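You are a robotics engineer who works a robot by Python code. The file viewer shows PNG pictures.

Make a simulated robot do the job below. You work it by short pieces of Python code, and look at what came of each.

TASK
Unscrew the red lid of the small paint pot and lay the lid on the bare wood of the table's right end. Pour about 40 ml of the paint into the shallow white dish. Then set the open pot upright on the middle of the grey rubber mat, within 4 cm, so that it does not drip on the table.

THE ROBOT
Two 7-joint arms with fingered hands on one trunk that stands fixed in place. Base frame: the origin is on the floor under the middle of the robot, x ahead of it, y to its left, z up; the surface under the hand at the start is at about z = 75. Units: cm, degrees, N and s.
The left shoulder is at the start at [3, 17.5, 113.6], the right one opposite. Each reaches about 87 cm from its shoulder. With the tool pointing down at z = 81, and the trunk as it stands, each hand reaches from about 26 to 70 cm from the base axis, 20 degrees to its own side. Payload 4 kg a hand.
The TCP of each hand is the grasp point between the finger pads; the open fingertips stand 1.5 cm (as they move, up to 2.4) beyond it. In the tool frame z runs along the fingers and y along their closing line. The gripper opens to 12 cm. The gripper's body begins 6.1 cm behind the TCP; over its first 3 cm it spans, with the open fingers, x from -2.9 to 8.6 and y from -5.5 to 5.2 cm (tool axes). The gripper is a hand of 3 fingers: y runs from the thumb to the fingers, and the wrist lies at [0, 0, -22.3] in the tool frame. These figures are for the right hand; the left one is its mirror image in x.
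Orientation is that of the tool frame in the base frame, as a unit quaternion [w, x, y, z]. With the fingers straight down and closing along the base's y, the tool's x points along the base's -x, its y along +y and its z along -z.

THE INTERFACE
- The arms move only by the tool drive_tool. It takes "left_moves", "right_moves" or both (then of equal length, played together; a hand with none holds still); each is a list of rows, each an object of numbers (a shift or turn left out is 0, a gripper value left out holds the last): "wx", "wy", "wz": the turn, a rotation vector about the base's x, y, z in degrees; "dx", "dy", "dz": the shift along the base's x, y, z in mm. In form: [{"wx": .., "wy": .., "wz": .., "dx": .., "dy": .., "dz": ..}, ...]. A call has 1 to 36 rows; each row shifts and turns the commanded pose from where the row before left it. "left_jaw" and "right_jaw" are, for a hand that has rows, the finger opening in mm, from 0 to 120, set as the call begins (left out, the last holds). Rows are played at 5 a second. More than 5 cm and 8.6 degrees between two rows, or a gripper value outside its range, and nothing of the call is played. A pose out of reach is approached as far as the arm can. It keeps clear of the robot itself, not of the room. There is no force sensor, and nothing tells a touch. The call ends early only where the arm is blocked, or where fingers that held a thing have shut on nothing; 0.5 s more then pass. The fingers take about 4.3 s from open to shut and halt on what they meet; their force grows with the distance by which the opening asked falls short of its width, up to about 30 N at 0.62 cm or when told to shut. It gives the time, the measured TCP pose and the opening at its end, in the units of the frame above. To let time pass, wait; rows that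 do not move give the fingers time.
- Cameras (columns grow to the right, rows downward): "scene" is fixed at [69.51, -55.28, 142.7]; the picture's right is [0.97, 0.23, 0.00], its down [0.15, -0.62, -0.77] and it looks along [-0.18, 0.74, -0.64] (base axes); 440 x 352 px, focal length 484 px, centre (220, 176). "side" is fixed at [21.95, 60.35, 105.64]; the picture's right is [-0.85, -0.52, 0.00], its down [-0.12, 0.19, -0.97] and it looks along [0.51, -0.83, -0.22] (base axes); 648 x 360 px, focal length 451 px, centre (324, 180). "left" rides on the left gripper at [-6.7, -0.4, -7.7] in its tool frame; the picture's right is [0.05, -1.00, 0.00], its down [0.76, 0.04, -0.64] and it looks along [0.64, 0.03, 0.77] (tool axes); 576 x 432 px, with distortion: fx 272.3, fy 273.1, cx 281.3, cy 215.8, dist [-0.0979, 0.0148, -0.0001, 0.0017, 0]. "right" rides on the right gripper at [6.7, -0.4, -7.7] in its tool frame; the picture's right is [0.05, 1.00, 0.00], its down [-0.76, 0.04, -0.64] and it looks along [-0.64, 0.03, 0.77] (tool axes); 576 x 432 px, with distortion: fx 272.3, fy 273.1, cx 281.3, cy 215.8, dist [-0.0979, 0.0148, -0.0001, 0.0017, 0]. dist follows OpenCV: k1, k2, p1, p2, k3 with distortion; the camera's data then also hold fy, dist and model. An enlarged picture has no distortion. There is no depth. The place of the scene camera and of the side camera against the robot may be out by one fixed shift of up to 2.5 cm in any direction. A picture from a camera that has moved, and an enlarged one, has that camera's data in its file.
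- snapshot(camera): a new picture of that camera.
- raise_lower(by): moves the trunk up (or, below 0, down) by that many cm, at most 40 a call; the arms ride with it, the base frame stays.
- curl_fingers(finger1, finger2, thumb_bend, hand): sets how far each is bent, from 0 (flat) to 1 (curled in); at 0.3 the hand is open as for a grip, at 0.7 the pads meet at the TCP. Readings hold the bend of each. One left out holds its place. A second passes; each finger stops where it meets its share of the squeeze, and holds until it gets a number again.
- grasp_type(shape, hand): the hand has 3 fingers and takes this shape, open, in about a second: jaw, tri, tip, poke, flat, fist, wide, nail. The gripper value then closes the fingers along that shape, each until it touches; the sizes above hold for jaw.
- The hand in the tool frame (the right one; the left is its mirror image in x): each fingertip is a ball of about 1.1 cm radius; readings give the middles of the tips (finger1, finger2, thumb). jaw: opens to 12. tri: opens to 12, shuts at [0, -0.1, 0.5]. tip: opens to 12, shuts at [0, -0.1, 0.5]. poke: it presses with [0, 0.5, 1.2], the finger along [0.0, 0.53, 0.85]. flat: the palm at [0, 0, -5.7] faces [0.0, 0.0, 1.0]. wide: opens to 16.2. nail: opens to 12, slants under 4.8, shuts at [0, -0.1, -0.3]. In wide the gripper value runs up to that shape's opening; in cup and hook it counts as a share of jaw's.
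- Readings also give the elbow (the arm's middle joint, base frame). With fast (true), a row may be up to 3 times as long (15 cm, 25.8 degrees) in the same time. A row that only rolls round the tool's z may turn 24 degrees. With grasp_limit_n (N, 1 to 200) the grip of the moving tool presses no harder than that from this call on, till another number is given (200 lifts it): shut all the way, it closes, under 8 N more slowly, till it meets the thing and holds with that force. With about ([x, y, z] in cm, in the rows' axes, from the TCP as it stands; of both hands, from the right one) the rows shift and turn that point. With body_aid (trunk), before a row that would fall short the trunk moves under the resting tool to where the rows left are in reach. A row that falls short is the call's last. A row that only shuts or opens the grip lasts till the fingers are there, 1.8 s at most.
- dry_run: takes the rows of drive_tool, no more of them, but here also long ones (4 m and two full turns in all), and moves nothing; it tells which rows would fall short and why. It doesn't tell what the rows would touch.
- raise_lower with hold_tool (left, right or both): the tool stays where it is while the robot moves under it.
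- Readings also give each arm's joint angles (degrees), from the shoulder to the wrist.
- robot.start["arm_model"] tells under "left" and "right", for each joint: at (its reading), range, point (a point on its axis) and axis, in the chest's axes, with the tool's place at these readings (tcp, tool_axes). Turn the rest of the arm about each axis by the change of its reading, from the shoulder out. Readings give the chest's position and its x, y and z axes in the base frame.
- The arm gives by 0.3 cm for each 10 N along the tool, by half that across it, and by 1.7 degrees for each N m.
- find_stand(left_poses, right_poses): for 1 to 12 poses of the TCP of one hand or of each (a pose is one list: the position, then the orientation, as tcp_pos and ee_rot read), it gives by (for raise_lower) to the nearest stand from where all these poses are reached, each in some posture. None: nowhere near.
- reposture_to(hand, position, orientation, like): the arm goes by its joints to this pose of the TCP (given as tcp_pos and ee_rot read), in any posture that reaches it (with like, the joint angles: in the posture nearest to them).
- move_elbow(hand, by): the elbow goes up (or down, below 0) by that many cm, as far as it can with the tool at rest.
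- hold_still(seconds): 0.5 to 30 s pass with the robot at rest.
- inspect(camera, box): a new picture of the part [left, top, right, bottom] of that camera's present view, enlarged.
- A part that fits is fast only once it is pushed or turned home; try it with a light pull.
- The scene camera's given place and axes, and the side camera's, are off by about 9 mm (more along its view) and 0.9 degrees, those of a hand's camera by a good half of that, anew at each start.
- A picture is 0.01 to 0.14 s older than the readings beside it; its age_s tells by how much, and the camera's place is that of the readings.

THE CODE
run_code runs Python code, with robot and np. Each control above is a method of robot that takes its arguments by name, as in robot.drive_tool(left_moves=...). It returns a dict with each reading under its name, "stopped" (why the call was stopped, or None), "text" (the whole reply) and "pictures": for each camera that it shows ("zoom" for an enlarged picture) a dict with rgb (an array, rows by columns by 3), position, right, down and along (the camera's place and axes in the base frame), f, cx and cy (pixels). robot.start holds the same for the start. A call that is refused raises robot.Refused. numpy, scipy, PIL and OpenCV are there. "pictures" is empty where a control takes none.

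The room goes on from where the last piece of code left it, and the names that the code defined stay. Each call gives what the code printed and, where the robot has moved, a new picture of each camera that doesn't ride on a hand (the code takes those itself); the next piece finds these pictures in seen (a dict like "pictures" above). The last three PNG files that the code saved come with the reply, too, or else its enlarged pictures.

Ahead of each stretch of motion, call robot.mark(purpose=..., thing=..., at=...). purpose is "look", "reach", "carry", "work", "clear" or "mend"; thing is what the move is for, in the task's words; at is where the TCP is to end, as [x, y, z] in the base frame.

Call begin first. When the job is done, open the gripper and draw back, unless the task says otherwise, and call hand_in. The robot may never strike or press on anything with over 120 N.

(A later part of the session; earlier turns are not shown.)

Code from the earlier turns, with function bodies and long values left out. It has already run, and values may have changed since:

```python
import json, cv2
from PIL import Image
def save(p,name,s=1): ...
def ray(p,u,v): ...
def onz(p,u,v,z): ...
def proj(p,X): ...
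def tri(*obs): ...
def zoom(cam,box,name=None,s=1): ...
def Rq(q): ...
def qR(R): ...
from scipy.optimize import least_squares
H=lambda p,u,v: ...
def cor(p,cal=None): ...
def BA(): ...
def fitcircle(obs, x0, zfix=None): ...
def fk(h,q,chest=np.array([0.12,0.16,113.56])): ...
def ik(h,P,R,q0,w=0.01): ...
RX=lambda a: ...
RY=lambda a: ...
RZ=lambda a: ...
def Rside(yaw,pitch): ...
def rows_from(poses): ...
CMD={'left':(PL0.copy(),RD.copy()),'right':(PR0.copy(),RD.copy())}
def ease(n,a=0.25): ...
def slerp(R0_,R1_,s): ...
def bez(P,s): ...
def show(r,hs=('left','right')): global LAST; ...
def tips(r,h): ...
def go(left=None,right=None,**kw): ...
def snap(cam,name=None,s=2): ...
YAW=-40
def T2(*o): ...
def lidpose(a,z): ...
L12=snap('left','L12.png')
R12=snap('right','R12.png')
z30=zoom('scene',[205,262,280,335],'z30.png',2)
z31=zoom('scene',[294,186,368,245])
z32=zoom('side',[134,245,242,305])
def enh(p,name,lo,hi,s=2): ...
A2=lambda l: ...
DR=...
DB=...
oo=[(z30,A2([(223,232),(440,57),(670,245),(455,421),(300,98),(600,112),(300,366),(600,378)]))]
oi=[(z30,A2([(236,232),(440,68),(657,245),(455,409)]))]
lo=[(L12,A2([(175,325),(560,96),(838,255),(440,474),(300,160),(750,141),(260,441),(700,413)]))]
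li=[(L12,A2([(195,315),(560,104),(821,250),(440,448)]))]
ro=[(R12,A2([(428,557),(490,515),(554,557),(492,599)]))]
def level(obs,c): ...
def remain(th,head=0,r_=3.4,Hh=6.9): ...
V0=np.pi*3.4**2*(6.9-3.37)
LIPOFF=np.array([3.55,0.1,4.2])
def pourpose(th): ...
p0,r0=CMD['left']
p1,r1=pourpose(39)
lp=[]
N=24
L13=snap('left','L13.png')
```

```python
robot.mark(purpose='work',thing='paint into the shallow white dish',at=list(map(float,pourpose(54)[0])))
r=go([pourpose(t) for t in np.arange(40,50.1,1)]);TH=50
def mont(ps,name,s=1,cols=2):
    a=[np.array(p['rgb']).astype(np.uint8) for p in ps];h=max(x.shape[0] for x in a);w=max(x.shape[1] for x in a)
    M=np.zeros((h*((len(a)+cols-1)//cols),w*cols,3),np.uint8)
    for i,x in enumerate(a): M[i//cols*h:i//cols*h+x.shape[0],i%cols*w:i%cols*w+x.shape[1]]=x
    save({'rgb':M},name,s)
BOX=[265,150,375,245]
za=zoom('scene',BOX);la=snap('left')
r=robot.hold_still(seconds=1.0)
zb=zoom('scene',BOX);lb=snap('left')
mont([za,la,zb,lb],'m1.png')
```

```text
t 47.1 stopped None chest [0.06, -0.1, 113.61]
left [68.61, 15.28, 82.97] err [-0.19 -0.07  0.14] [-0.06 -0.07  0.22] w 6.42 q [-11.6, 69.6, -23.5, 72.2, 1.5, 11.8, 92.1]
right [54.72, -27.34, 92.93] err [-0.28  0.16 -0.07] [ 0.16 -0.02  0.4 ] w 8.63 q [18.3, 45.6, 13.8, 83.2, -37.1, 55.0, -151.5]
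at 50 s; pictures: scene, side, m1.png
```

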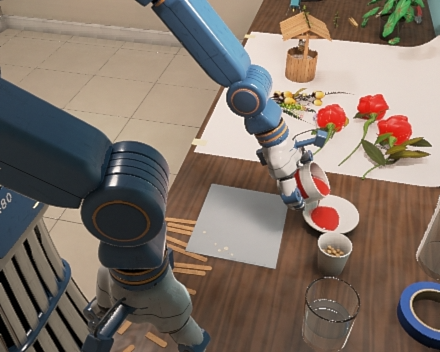

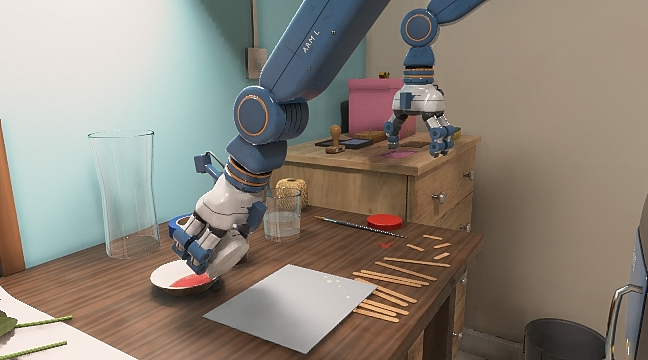

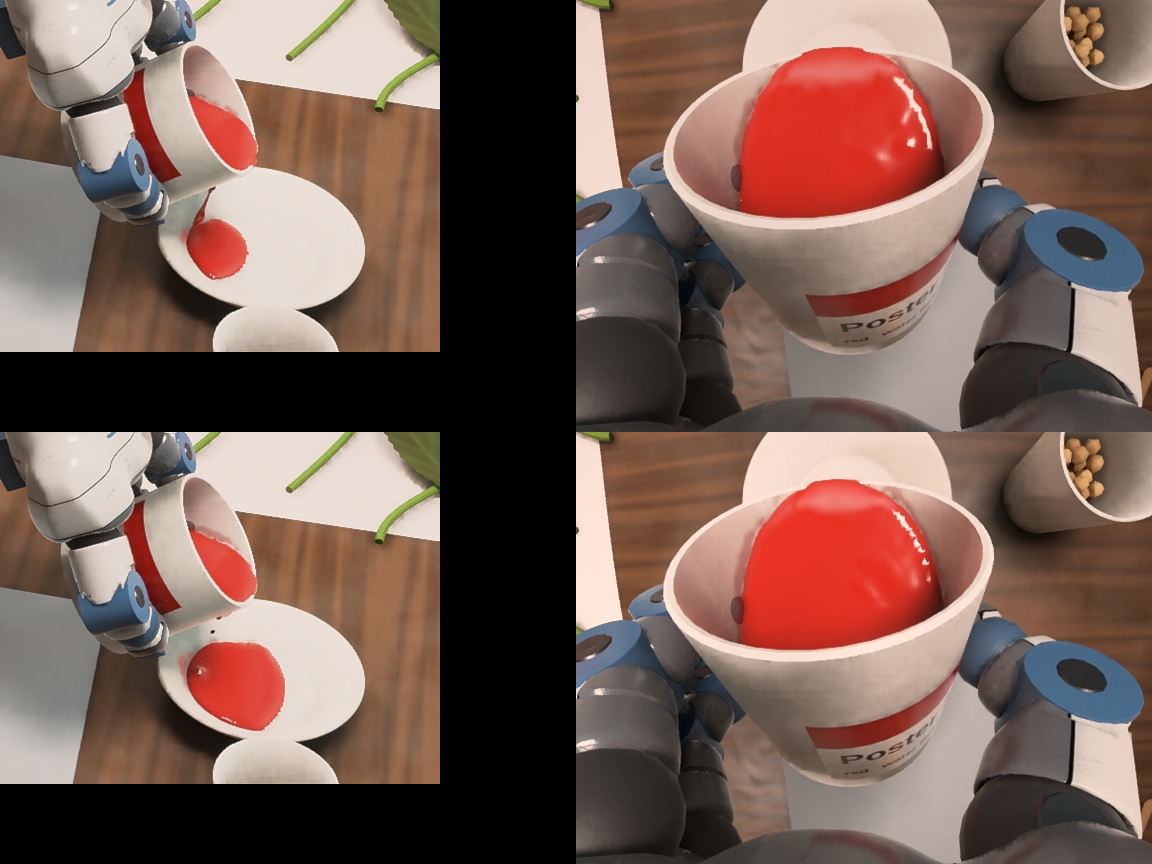

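```python
def pourpose(th,x=76.5):
    lip=np.array([x,15.55,78.2+7.1*np.cos(np.radians(th))])
    return lip-RY(th)@LIPOFF,Rside(0,11+th)
z36=zoom('scene',[285,160,370,240],'z36.png',2);L14=snap('left')
robot.mark(purpose='work',thing='paint into the shallow white dish',at=list(map(float,pourpose(53)[0])))
r=go([pourpose(50+3*t**1.5,74.3+2.2*s) for s,t in zip(ease(7,0.45),np.arange(1,8)/7)]);TH=53
za=zoom('scene',BOX)
r=robot.hold_still(seconds=1.5)
z37=zoom('scene',[285,160,370,240],'z37.png',2);L15=snap('left','L15.png')
z38=zoom('side',[134,225,252,305],'z38.png',2)
```

```text
t 56.7 stopped None chest [0.08, -0.05, 113.61]
left [70.92, 15.35, 82.68] err [-0.09 -0.1  -0.1 ] [-0.31 -0.02 -0.19] w 6.42 q [-8.9, 74.0, -22.5, 59.7, 1.6, 22.3, 91.1]
right [54.73, -27.29, 92.94] err [-0.27  0.21 -0.06] [0.  0.  0.4] w 8.63 q [18.3, 45.6, 13.8, 83.2, -37.1, 55.0, -151.5]
at 61 s; pictures: scene, side, z37.png, L15.png, z38.png
```

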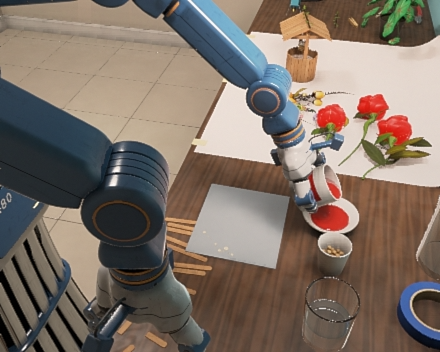

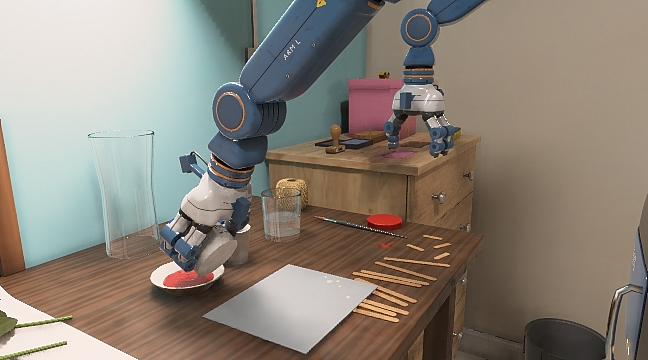

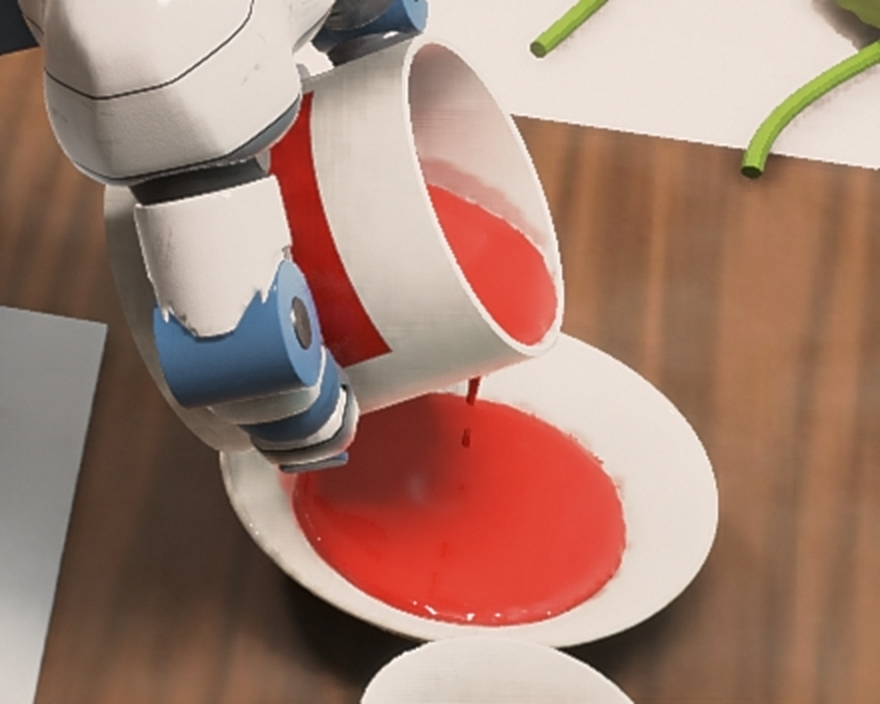

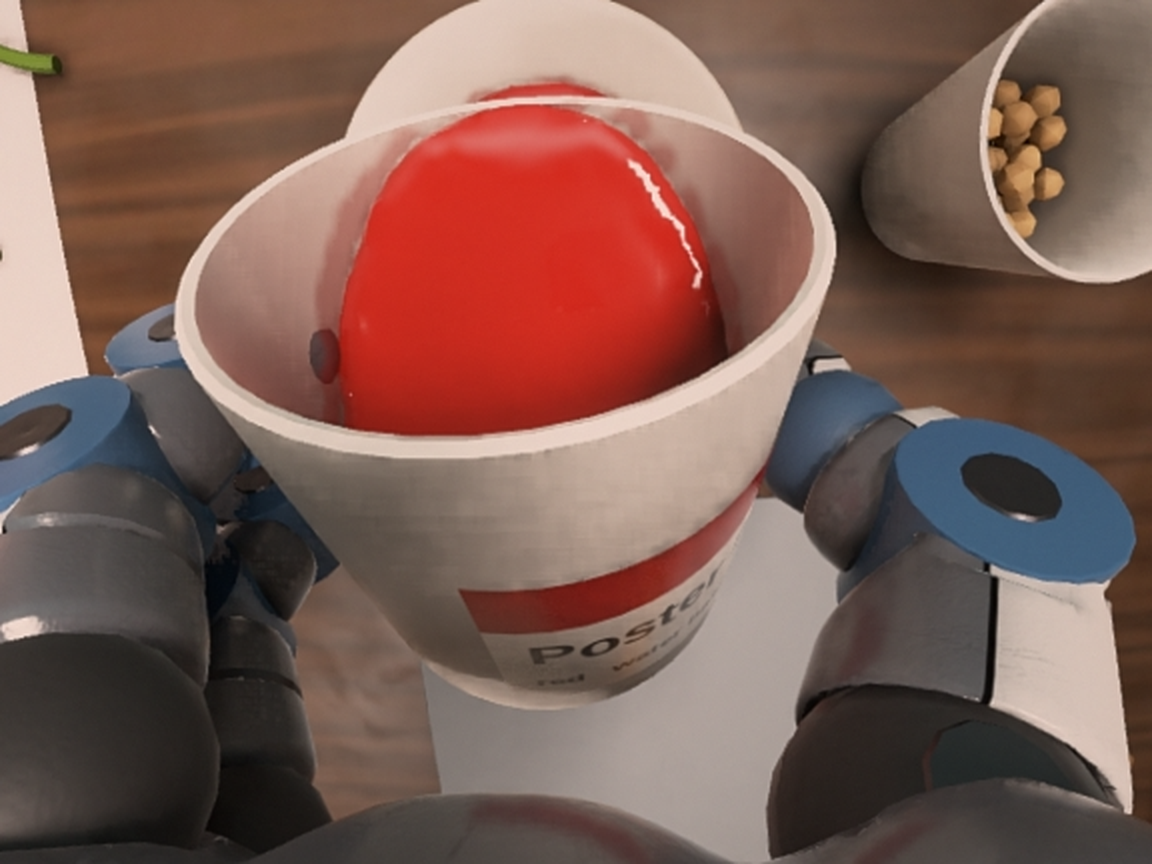

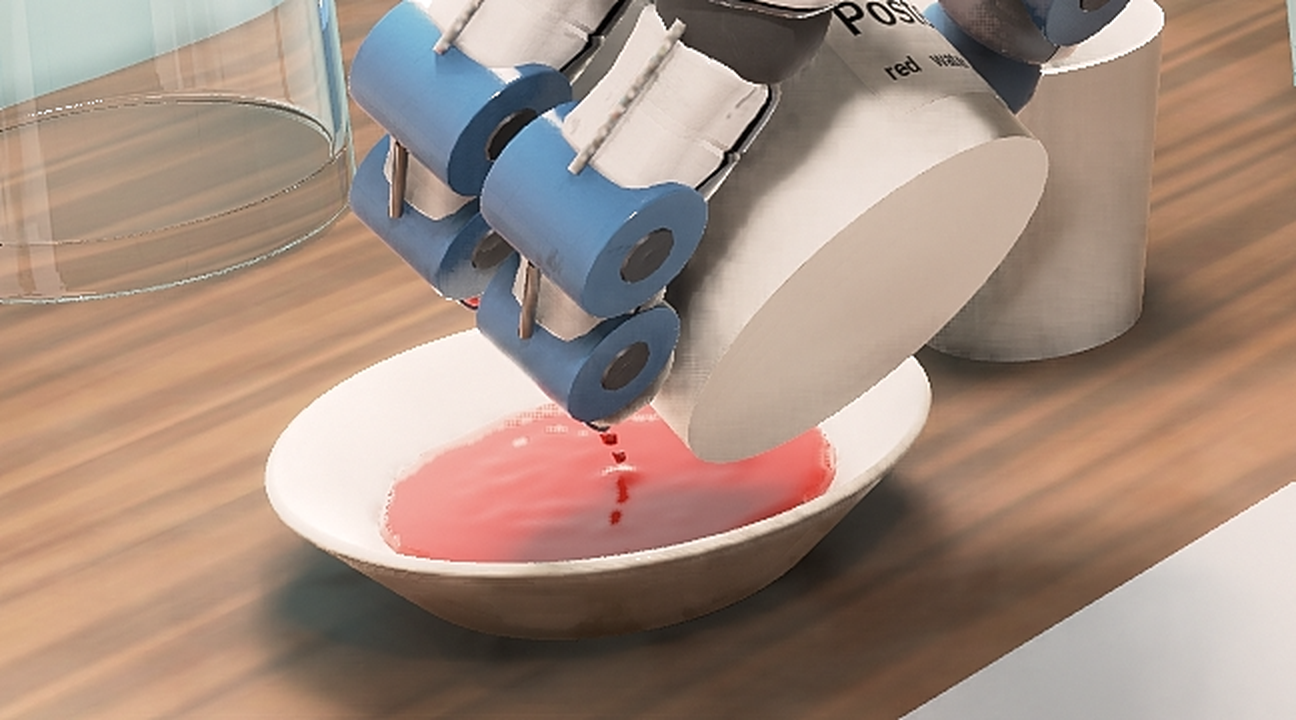

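```python
z39=zoom('scene',[294,186,368,245],'z39.png',2);L16=snap('left','L16.png');z40=zoom('side',[134,245,242,305],'z40.png',2)
def redmask(p,k=0.55):
    a=cv2.GaussianBlur(np.array(p['rgb']).astype(np.float32),(0,0),0.7);return (a[...,1]<k*a[...,0])&(a[...,0]>60)&(a[...,2]<k*a[...,0])
DC=np.array([75.05,15.46])
def oncone(p,u,v,zb=75.78,rb=3.19,zt=77.45,rt=5.17):
    c=cor(p);zs=np.linspace(77.6,75.5,211)
    o,d=ray(c,u,v);X=o+d*((zs-o[2])/d[2])[:,None]
    f=np.linalg.norm(X[:,:2]-DC,axis=1)-(rb+(zs-zb)*(rt-rb)/(zt-zb))
    i=np.where((f[:-1]<0)&(f[1:]>=0))[0]
    return X[i[-1]] if len(i) else X[-1]*np.nan
for uv in [(294,495),(450,392),(560,430),(626,535),(590,595),(490,626),(350,582)]:
    X=oncone(z37,uv[0]/2,uv[1]/2);print(uv,X,np.linalg.norm(X[:2]-DC).round(2))
for uv in [(383,515),(450,443),(560,405),(836,465)]:
    X=oncone(z38,uv[0]/2,uv[1]/2);print(uv,X,np.linalg.norm(X[:2]-DC).round(2))
print(fitcircle([(z37,A2([(294,495),(450,392),(560,430),(626,535),(590,595),(490,626),(350,582)])),(z38,A2([(383,515),(450,443),(560,405),(836,465)]))],[75,15.5,76.5,4]))
print('rim',fitcircle([(z37,A2([(221,460),(718,505),(620,363),(690,430),(650,615),(300,586),(400,632)])),(z38,A2([(266,480),(400,353),(932,400),(500,574),(800,516),(330,553)]))],[75,15.5,77.5,5.4]))
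def fitrim(obs,x0):
    def circ(x,rad,dz=0):
        R=RX(x[4])@RY(x[3]);t=np.linspace(0,2*np.pi,1441)
        return x[:3]+np.stack([rad*np.cos(t),rad*np.sin(t),0*t+dz],1)@R.T
    def res(x):
        out=[]
        for p,uv,rad,dz in obs:
            P=proj(cor(p),circ(x,rad,dz))
            for a in uv:
                i=np.argmin(np.linalg.norm(P[:-1]-a,axis=1));tt=P[i+1]-P[i];tt/=np.linalg.norm(tt);d=a-P[i];out.append(tt[0]*d[1]-tt[1]*d[0])
        return np.array(out)
    s=least_squares(res,np.array(x0,float));return s.x,np.sqrt(np.mean(s.fun**2))
print('pot',fitrim([(z37,A2([(430,38),(402,100),(520,130),(564,300),(538,356),(450,270),(415,180),(480,68)]),3.61,0),(z38,A2([(1015,137),(1049,175),(722,463),(689,425),(830,241),(920,351),(760,311),(1000,262)]),3.6,-7.12)],[74.3,15.5,85.2,53,0.1]))
```

```text
(294, 495) [71.39 15.01 76.2 ] 3.68
(450, 392) [74.57 19.21 76.28] 3.78
(560, 430) [77.11 18.56 76.24] 3.72
(626, 535) [78.72 15.5  76.19] 3.67
(590, 595) [78.03 13.52 76.09] 3.55
(490, 626) [75.95 12.12 76.01] 3.46
(350, 582) [72.86 12.67 76.08] 3.54
(383, 515) [77.58 18.15 76.21] 3.69
(450, 443) [78.79 15.7  76.27] 3.75
(560, 405) [78.33 13.62 76.29] 3.76
(836, 465) [72.2  12.92 76.31] 3.82
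(array([75.  , 15.42, 76.32,  3.72]), 0.65)
rim (array([75.03, 15.46, 77.35,  5.48]), 0.99)
pot (array([74.26, 15.44, 85.25, 54.07, -0.42]), np.float64(0.9419432304780038))
at 66 s; pictures: z39.png, L16.png, z40.png
```

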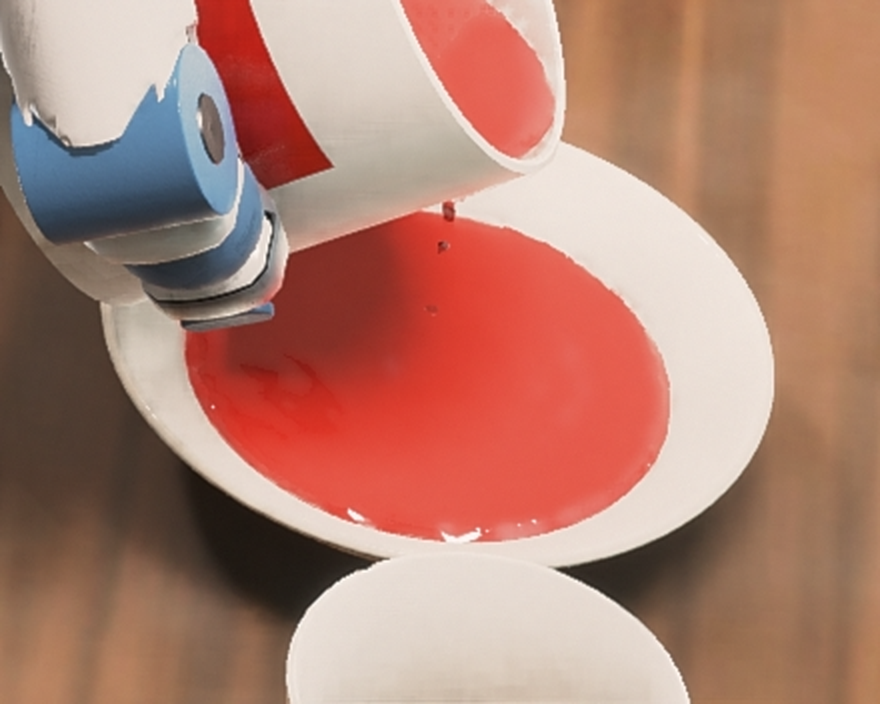

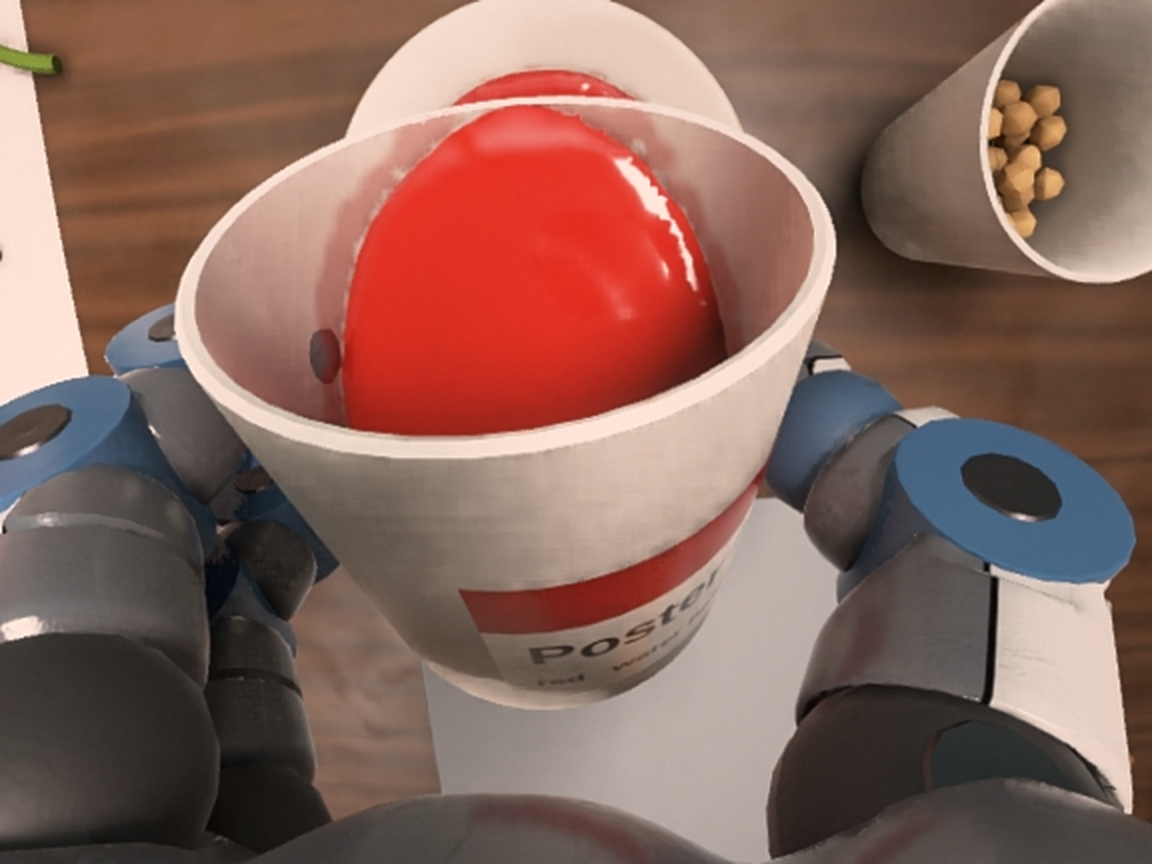

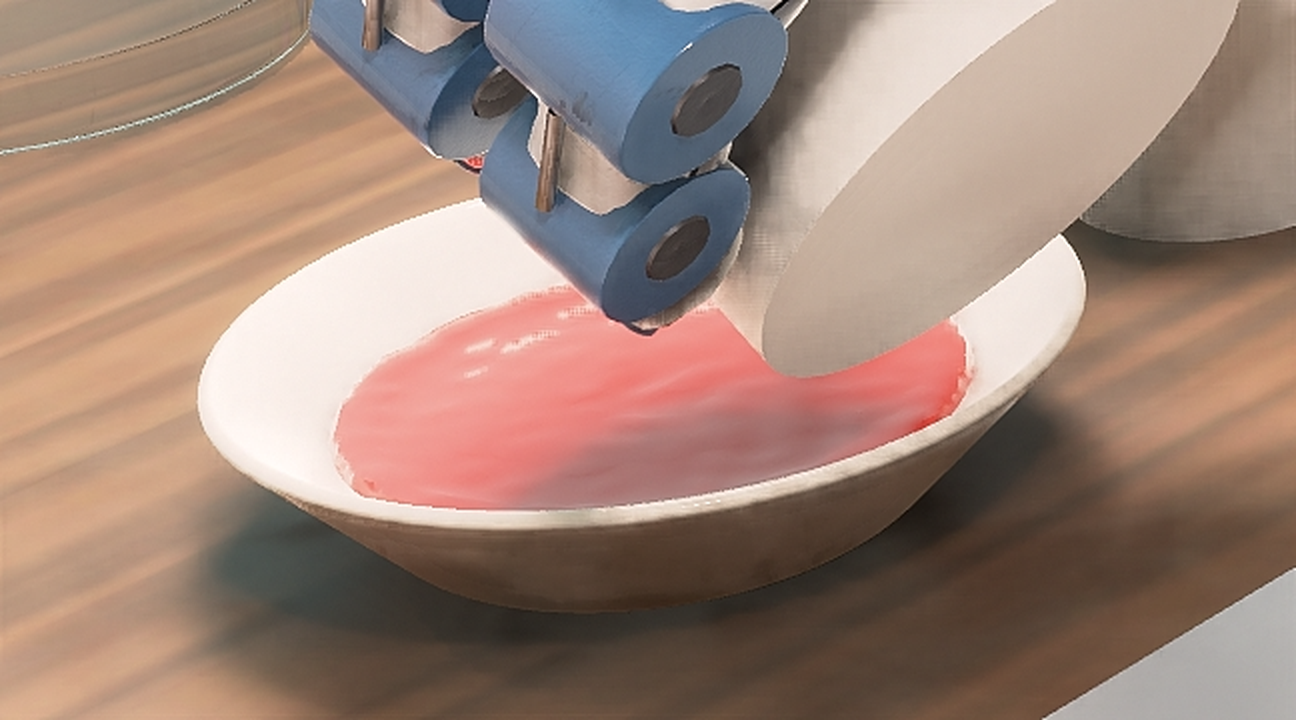

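```python
z41=zoom('scene',[294,186,368,245]);L17=snap('left');z42=zoom('side',[134,245,242,305])
XP=np.array([74.26,15.44,85.25,54.07,-0.42])
rimL=lambda p,dv=0:[(p,A2([(174,318),(560,97),(836,250),(440,458+dv),(300,161),(750,138),(260,426+dv),(700,402+dv)]),3.61,0),(p,A2([(195,310),(819,245),(440,434+dv)]),3.40,0),(p,A2([(550,710)]),3.6,-7.12)]
def potvol(p,x,verbose=False):
    R=RX(x[4])@RY(x[3]);m=redmask(p,0.38);c=cor(p);zs=[]
    for a in np.radians(np.arange(-15,200,12)):
        k=20
        for k in range(135,20,-1):
            u=266+k*np.cos(a);v=150-k*np.sin(a)
            if v>54 and v<205 and u<368 and m[int(round(v)),int(round(u))]: break
        o,d=ray(c,u,v);ol=(o-x[:3])@R;dl=d@R
        A=dl[:2]@dl[:2];B=ol[:2]@dl[:2];C=ol[:2]@ol[:2]-3.4**2;t=(-B+np.sqrt(B*B-A*C))/A
        zs.append((o+t*d)[2])
    zs=np.array(zs);lipz=x[2]-3.4*np.sin(np.radians(x[3]))
    if verbose: print(zs-lipz)
    hd=np.median(zs)-lipz
    return round(x[3],2),round(hd,3),round(remain(x[3],hd),1)
x13=fitrim(rimL(L13,3),[71,15.5,86,40,0.1]);x16=fitrim(rimL(L16),XP)
x12=fitrim([(L12,lo[0][1],3.61,0),(L12,li[0][1],3.4,0),(L12,A2([(550,710)]),3.6,-7.12)],[62.5,-9.4,82.1,0.5,0.5])
print(x12,x13,x16)
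print(potvol(L12,x12[0],True));print(potvol(L13,x13[0],True))
for p in (L15,L16,L17): print(potvol(p,x16[0],True))
def puddle(p):
    m=redmask(p,0.62);uv=[]
    for a in np.radians(np.arange(-175,75,10)):
        for k in np.arange(30,200,0.5):
            u=215+k*np.cos(a);v=190-k*np.sin(a)
            if not any(m[int(round(190-(k+j)*np.sin(a))),int(round(215+(k+j)*np.cos(a)))] for j in (0,2,4,6)): break
        uv.append((u,v))
    return np.array(uv)
for p in (z39,z41):
    uv=puddle(p)
    for zz in (76.4,76.5,76.6): print(zz,fitcircle([(p,uv)],[75,15.5,76.5,4],zz))
print(fitcircle([(z39,puddle(z39)[::3]),(z40,A2([(334,440),(400,352),(560,287),(973,360),(360,492)]))],[75,15.5,76.5,4]))
mont([z41,L17,z42],'m2.png')
```

```text
(array([62.52, -9.34, 82.1 ,  0.76,  0.31]), np.float64(1.0677605429360983)) (array([70.84, 15.75, 86.11, 40.74, -0.33]), np.float64(0.6423919070532605)) (array([74.18, 15.63, 85.36, 54.52, -0.4 ]), np.float64(0.6439538262277729))
[-3.31 -3.39 -3.34 -3.32 -3.23 -3.08 -2.95 -2.86 -2.81 -2.79 -2.8  -2.85
 -2.93 -3.05 -3.19 -3.21 -3.21 -3.23]
(np.float64(0.76), np.float64(-3.134), np.float64(135.1))
[-1.11 -0.4  -0.37 -0.39 -0.46 -0.43 -0.46 -0.5  -0.55 -0.55 -0.53 -0.54
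 -0.53 -0.49 -0.43 -0.44 -0.4  -0.35]
(np.float64(40.74), np.float64(-0.458), np.float64(122.3))
[-0.33  0.12  0.19  0.22  0.16  0.11  0.12 -0.18 -0.   -0.04 -0.    0.02
  0.11  0.16  0.18  0.18  0.25  0.55]
(np.float64(54.52), np.float64(0.119), np.float64(92.1))
[-0.27  0.07  0.14  0.14  0.09 -0.   -0.31 -0.05 -0.06 -0.04 -0.06 -0.06
 -0.05 -0.02  0.12  0.15  0.17  0.14]
(np.float64(54.52), np.float64(-0.012), np.float64(85.7))
[-0.21  0.07  0.1  -0.37  0.05 -0.   -0.08 -0.09 -0.06 -0.04 -0.06 -0.06
 -0.05 -0.08  0.    0.04  0.09  0.14]
(np.float64(54.52), np.float64(-0.042), np.float64(84.2))
76.4 (array([75.01, 15.53, 76.5 ,  3.95]), 1.45)
76.5 (array([75.  , 15.42, 76.5 ,  3.94]), 1.45)
76.6 (array([74.99, 15.31, 76.71,  3.94]), 1.45)
76.4 (array([75.01, 15.55, 76.5 ,  3.99]), 0.71)
76.5 (array([75.  , 15.44, 76.51,  3.99]), 0.71)
76.6 (array([74.99, 15.33, 76.5 ,  3.98]), 0.71)
(array([74.99, 15.47, 76.48,  3.95]), 1.35)
at 71 s; pictures: m2.png
```

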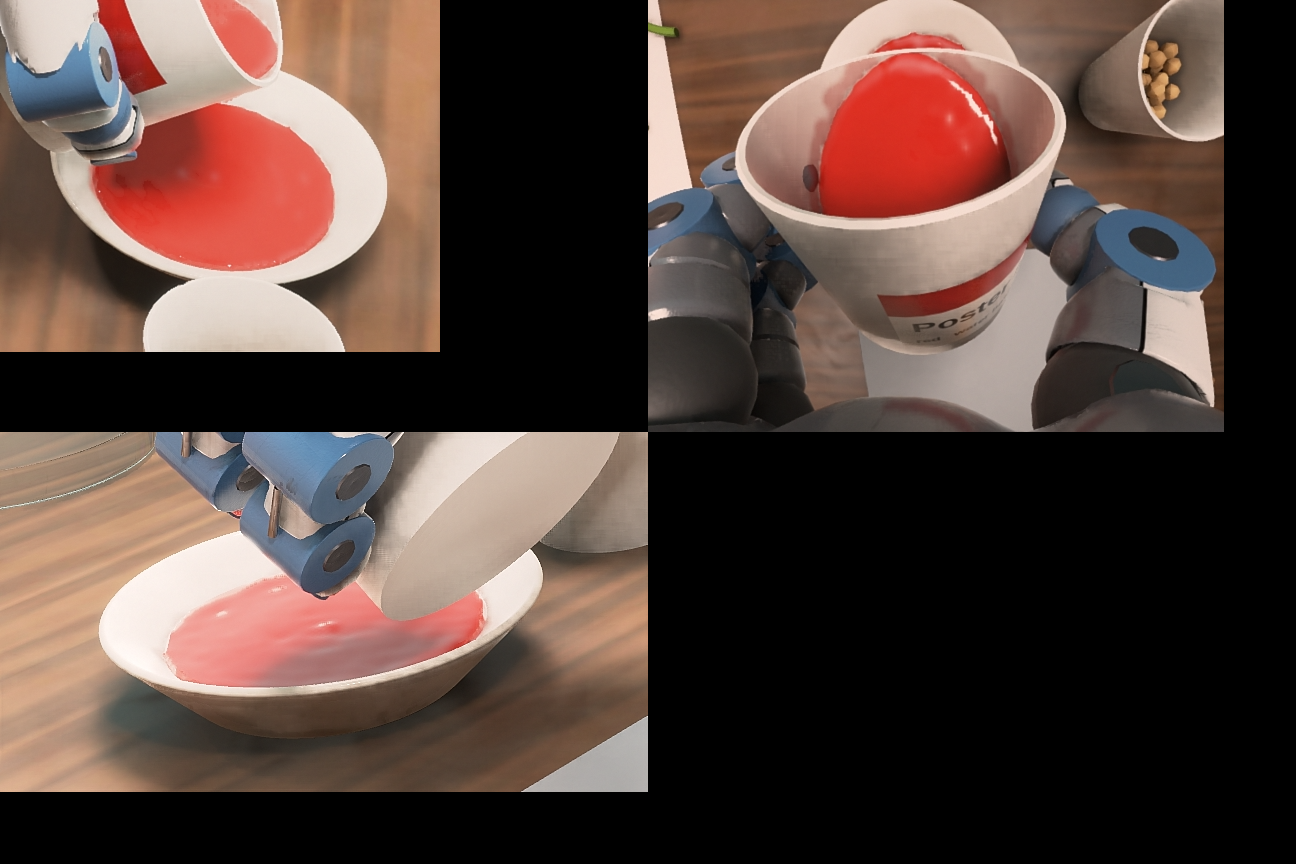

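```python
robot.mark(purpose='work',thing='paint into the shallow white dish',at=list(map(float,pourpose(54)[0])))
r=go([pourpose(53.5),pourpose(53.9)]);TH=53.9
r=robot.hold_still(seconds=2.0)
z43=zoom('scene',[294,186,368,245]);L18=snap('left')
x18=fitrim(rimL(L18),x16[0]);print(x18,potvol(L18,x18[0],True))
print(fitcircle([(z43,puddle(z43))],[75,15.5,76.5,4],76.58))
mont([z43,L18],'m3.png')
```

```text
t 71.8 stopped None chest [0.07, -0.08, 113.61]
left [70.95, 15.26, 82.75] err [-0.06 -0.19 -0.03] [ 0.05  0.28 -0.22] w 6.42 q [-8.9, 74.5, -22.7, 58.0, 1.6, 24.6, 91.2]
right [54.73, -27.32, 92.93] err [-0.27  0.18 -0.07] [0.  0.  0.4] w 8.63 q [18.3, 45.6, 13.8, 83.2, -37.1, 55.0, -151.5]
[-0.3   0.03  0.11  0.1   0.09 -0.01  0.01 -0.23  0.   -0.17  0.03  0.01
  0.01  0.    0.01  0.12  0.11  0.12]
(array([74.16, 15.65, 85.3 , 55.71, -0.23]), np.float64(0.6436161853493451)) (np.float64(55.71), np.float64(0.011), np.float64(82.1))
(array([74.99, 15.36, 76.5 ,  3.98]), 0.75)
at 75 s; pictures: scene, side, m3.png
```

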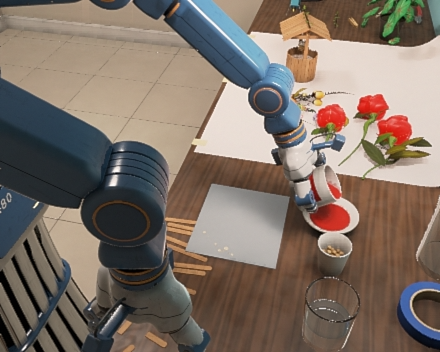

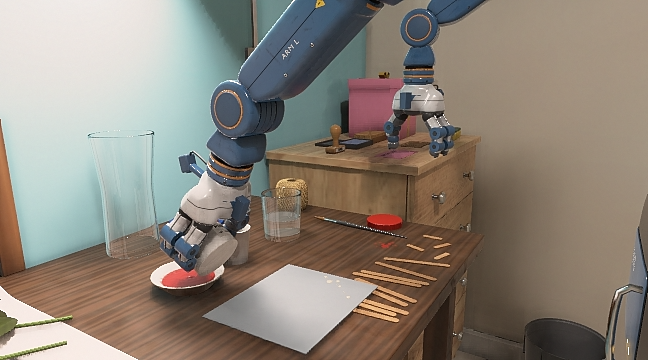

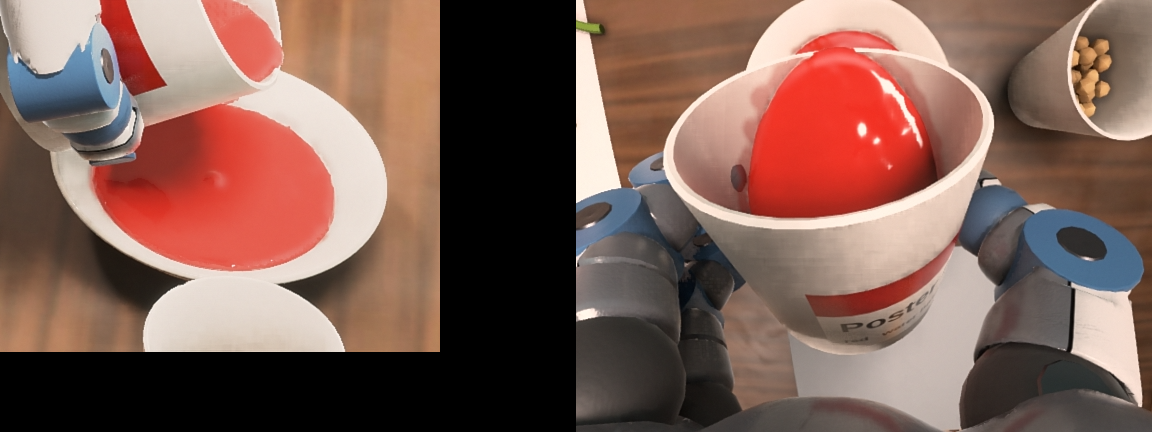

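```python
p0,r0=CMD['left'];p1=np.array([70.6,15.45,82.2])
robot.mark(purpose='work',thing='paint into the shallow white dish',at=list(map(float,p1)))
r=go([(p0+(p1-p0)*s**2,Rside(0,11+TH+(-1.0-TH)*s)) for s in ease(14,0.4)])
r=robot.hold_still(seconds=1.5)
L19=snap('left','L19.png');z44=zoom('scene',[285,150,370,240],'z44.png',2);z45=zoom('side',[124,205,262,310],'z45.png',2)
```

```text
t 78.7 stopped None chest [0.07, -0.09, 113.62]
left [70.53, 15.32, 82.08] err [-0.07 -0.13 -0.12] [-0.01  0.14 -0.16] w 6.38 q [-9.2, 85.2, -25.9, 81.4, 5.6, -63.0, 94.3]
right [54.72, -27.32, 92.93] err [-0.28  0.18 -0.07] [0.  0.  0.4] w 8.63 q [18.3, 45.6, 13.8, 83.2, -37.1, 55.0, -151.5]
at 80 s; pictures: scene, side, L19.png, z44.png, z45.png
```

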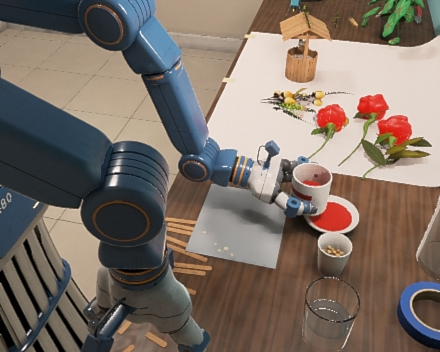

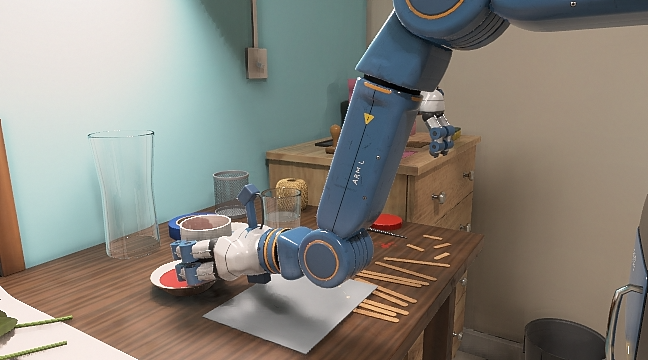

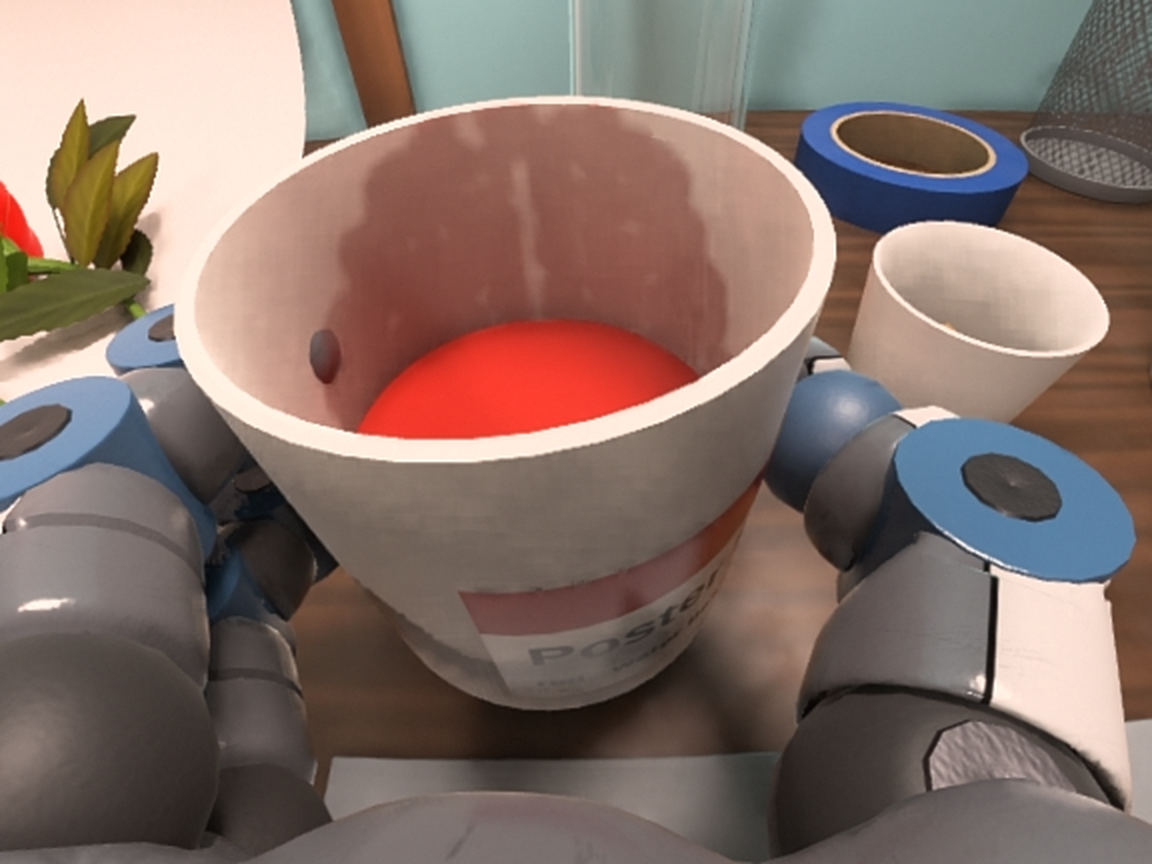

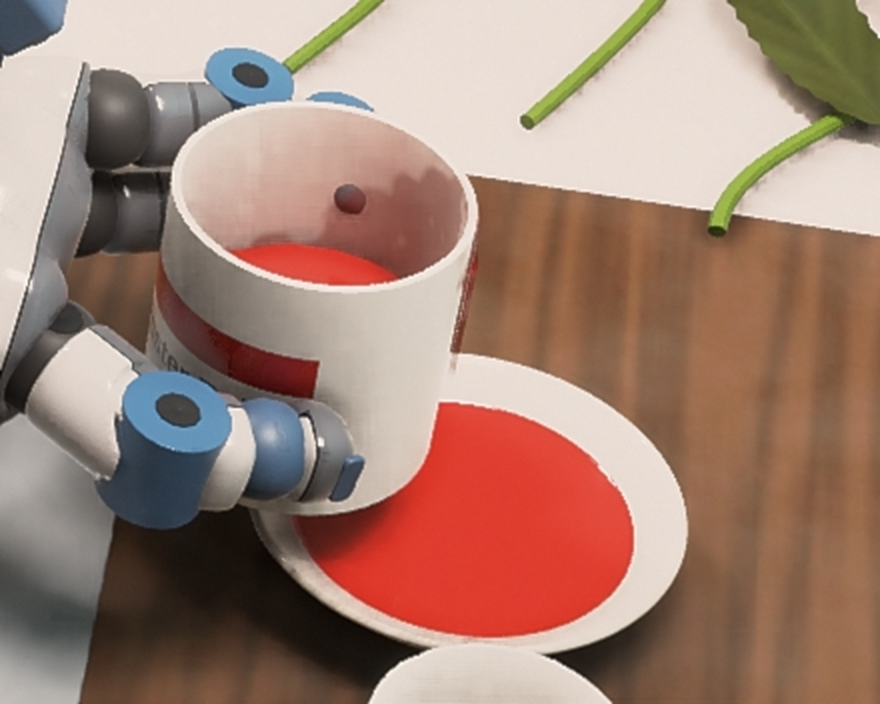

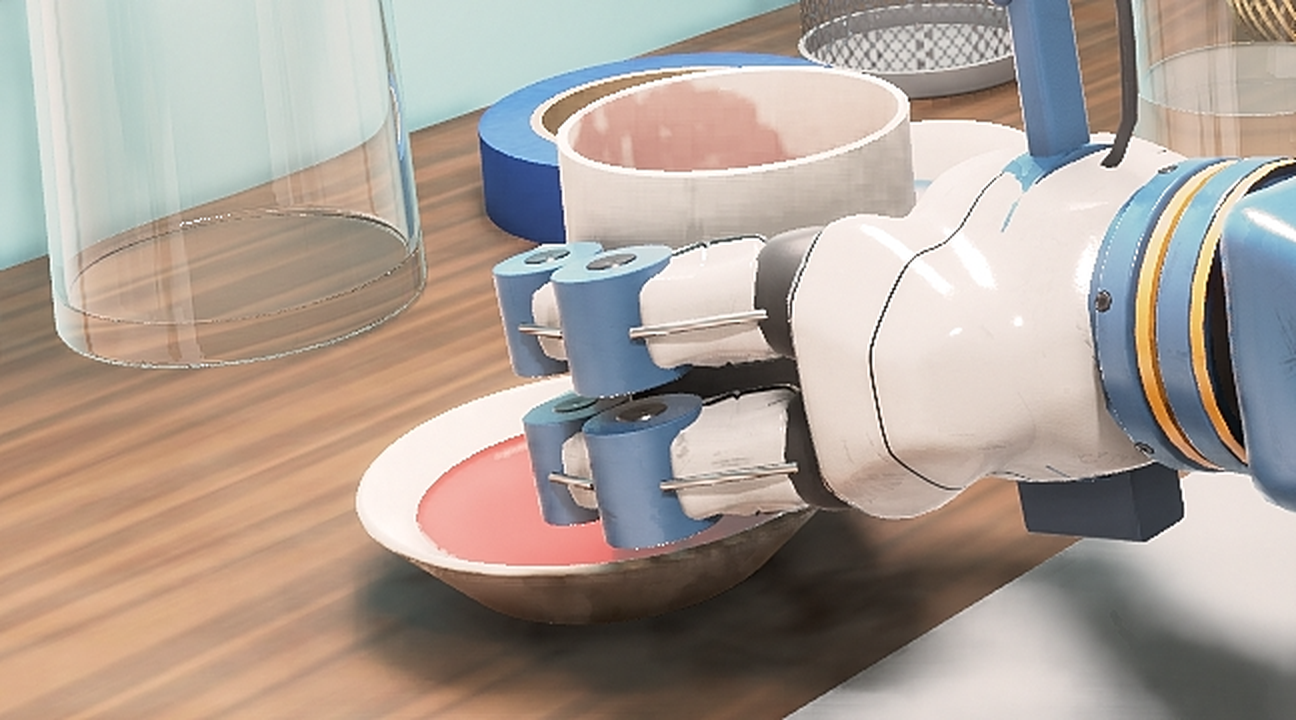

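```python
x19=fitrim(rimL(L19,5),[70.6,15.5,86.3,0.5,0.5]);print(x19)
def depth(p,x,uv):
    R=RX(x[4])@RY(x[3]);out=[]
    for u,v in uv:
        o,d=ray(cor(p),u,v);ol=(o-x[:3])@R;dl=d@R
        A=dl[:2]@dl[:2];B=ol[:2]@dl[:2];C=ol[:2]@ol[:2]-3.4**2;t=(-B+np.sqrt(B*B-A*C))/A
        out.append(x[2]-(o+t*d)[2])
    return np.array(out)
d0=depth(L12,x12[0],A2([(338,390),(420,311),(545,276),(640,292),(730,365)]))
d1=depth(L19,x19[0],A2([(360,426),(430,353),(550,320),(640,336),(698,375)]))
print(d0,d1,'ml',(d1.mean()-d0.mean())*np.pi*3.4**2)
f=fitcircle([(z44,A2([(445,403),(560,432),(634,540),(600,606),(490,637),(370,605),(298,530)])),(z45,A2([(417,515),(450,468),(520,435),(445,551)]))],[75,15.5,76.5,4]);print(f)
rr=f[0][3];h=f[0][2]-75.78;print('dish ml',np.pi/3*h*(3.19**2+3.19*rr+rr*rr))
```

```text
(array([70.27, 15.67, 86.26,  0.51, -0.31]), np.float64(0.6476962332682441))
[3.34 3.3  3.26 3.27 3.36] [4.4  4.34 4.33 4.31 4.32] ml 37.49696432270689
(array([75.09, 15.43, 76.76,  4.24]), 0.5)
dish ml 42.62607556826576
at 80 s; pictures: none, as the robot has not moved
```

```python
p0,r0=CMD['left'];PM=np.array([58.05,10.95,78.12]);RM=Rside(-6,10.5)
pa=PM+[0,0,0.7]
S=np.cumsum([0.3,0.7,1.1,1.4,1.6,1.6,1.6,1.6,1.5,1.3,1.1,0.9]);S/=S[-1]
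lp=[(bez([p0,(p0+PM)/2+[0,0,2.2],PM+[0,0,3.5],pa],s),slerp(r0,RM,s)) for s in S]+[(PM+[0,0,0.35],RM),(PM+[0,0,0.12],RM),(PM,RM)]
PB=PM+np.array([-8,1,14.])
back=[(bez([PM,PM+[-4.5,0.45,2.5],PM+[-7,0.7,7],PB],s),Rside(-6,10.5+20*s*s)) for s in ease(11,0.4)]
print(robot.dry_run(left_moves=rows_from([CMD['left']]+lp+back))['text'])
robot.mark(purpose='carry',thing='open paint pot',at=list(map(float,PM)))
r=go(lp)
L20=snap('left','L20.png');z46=zoom('scene',[175,160,305,275],'z46.png',2);z47=zoom('side',[220,220,380,350],'z47.png',2)
```

```text
every row is in reach
left fingertips at the last pose, as now bent (base frame): [[51.6, 16.2, 93.1], [50.1, 16.3, 90.6], [49.8, 7.6, 92.0]]
t 83.5 stopped None chest [0.04, 0.02, 113.55]
left [57.97, 10.91, 78.31] err [-0.08 -0.04  0.19] [0.11 0.06 0.13] w 6.38 q [-12.5, 88.7, -23.4, 102.3, 4.4, -86.0, 94.2]
right [54.7, -27.32, 92.95] err [-0.3   0.18 -0.05] [ 0.16 -0.02  0.4 ] w 8.63 q [18.3, 45.6, 13.8, 83.2, -37.1, 54.9, -151.5]
at 84 s; pictures: scene, side, L20.png, z46.png, z47.png
```

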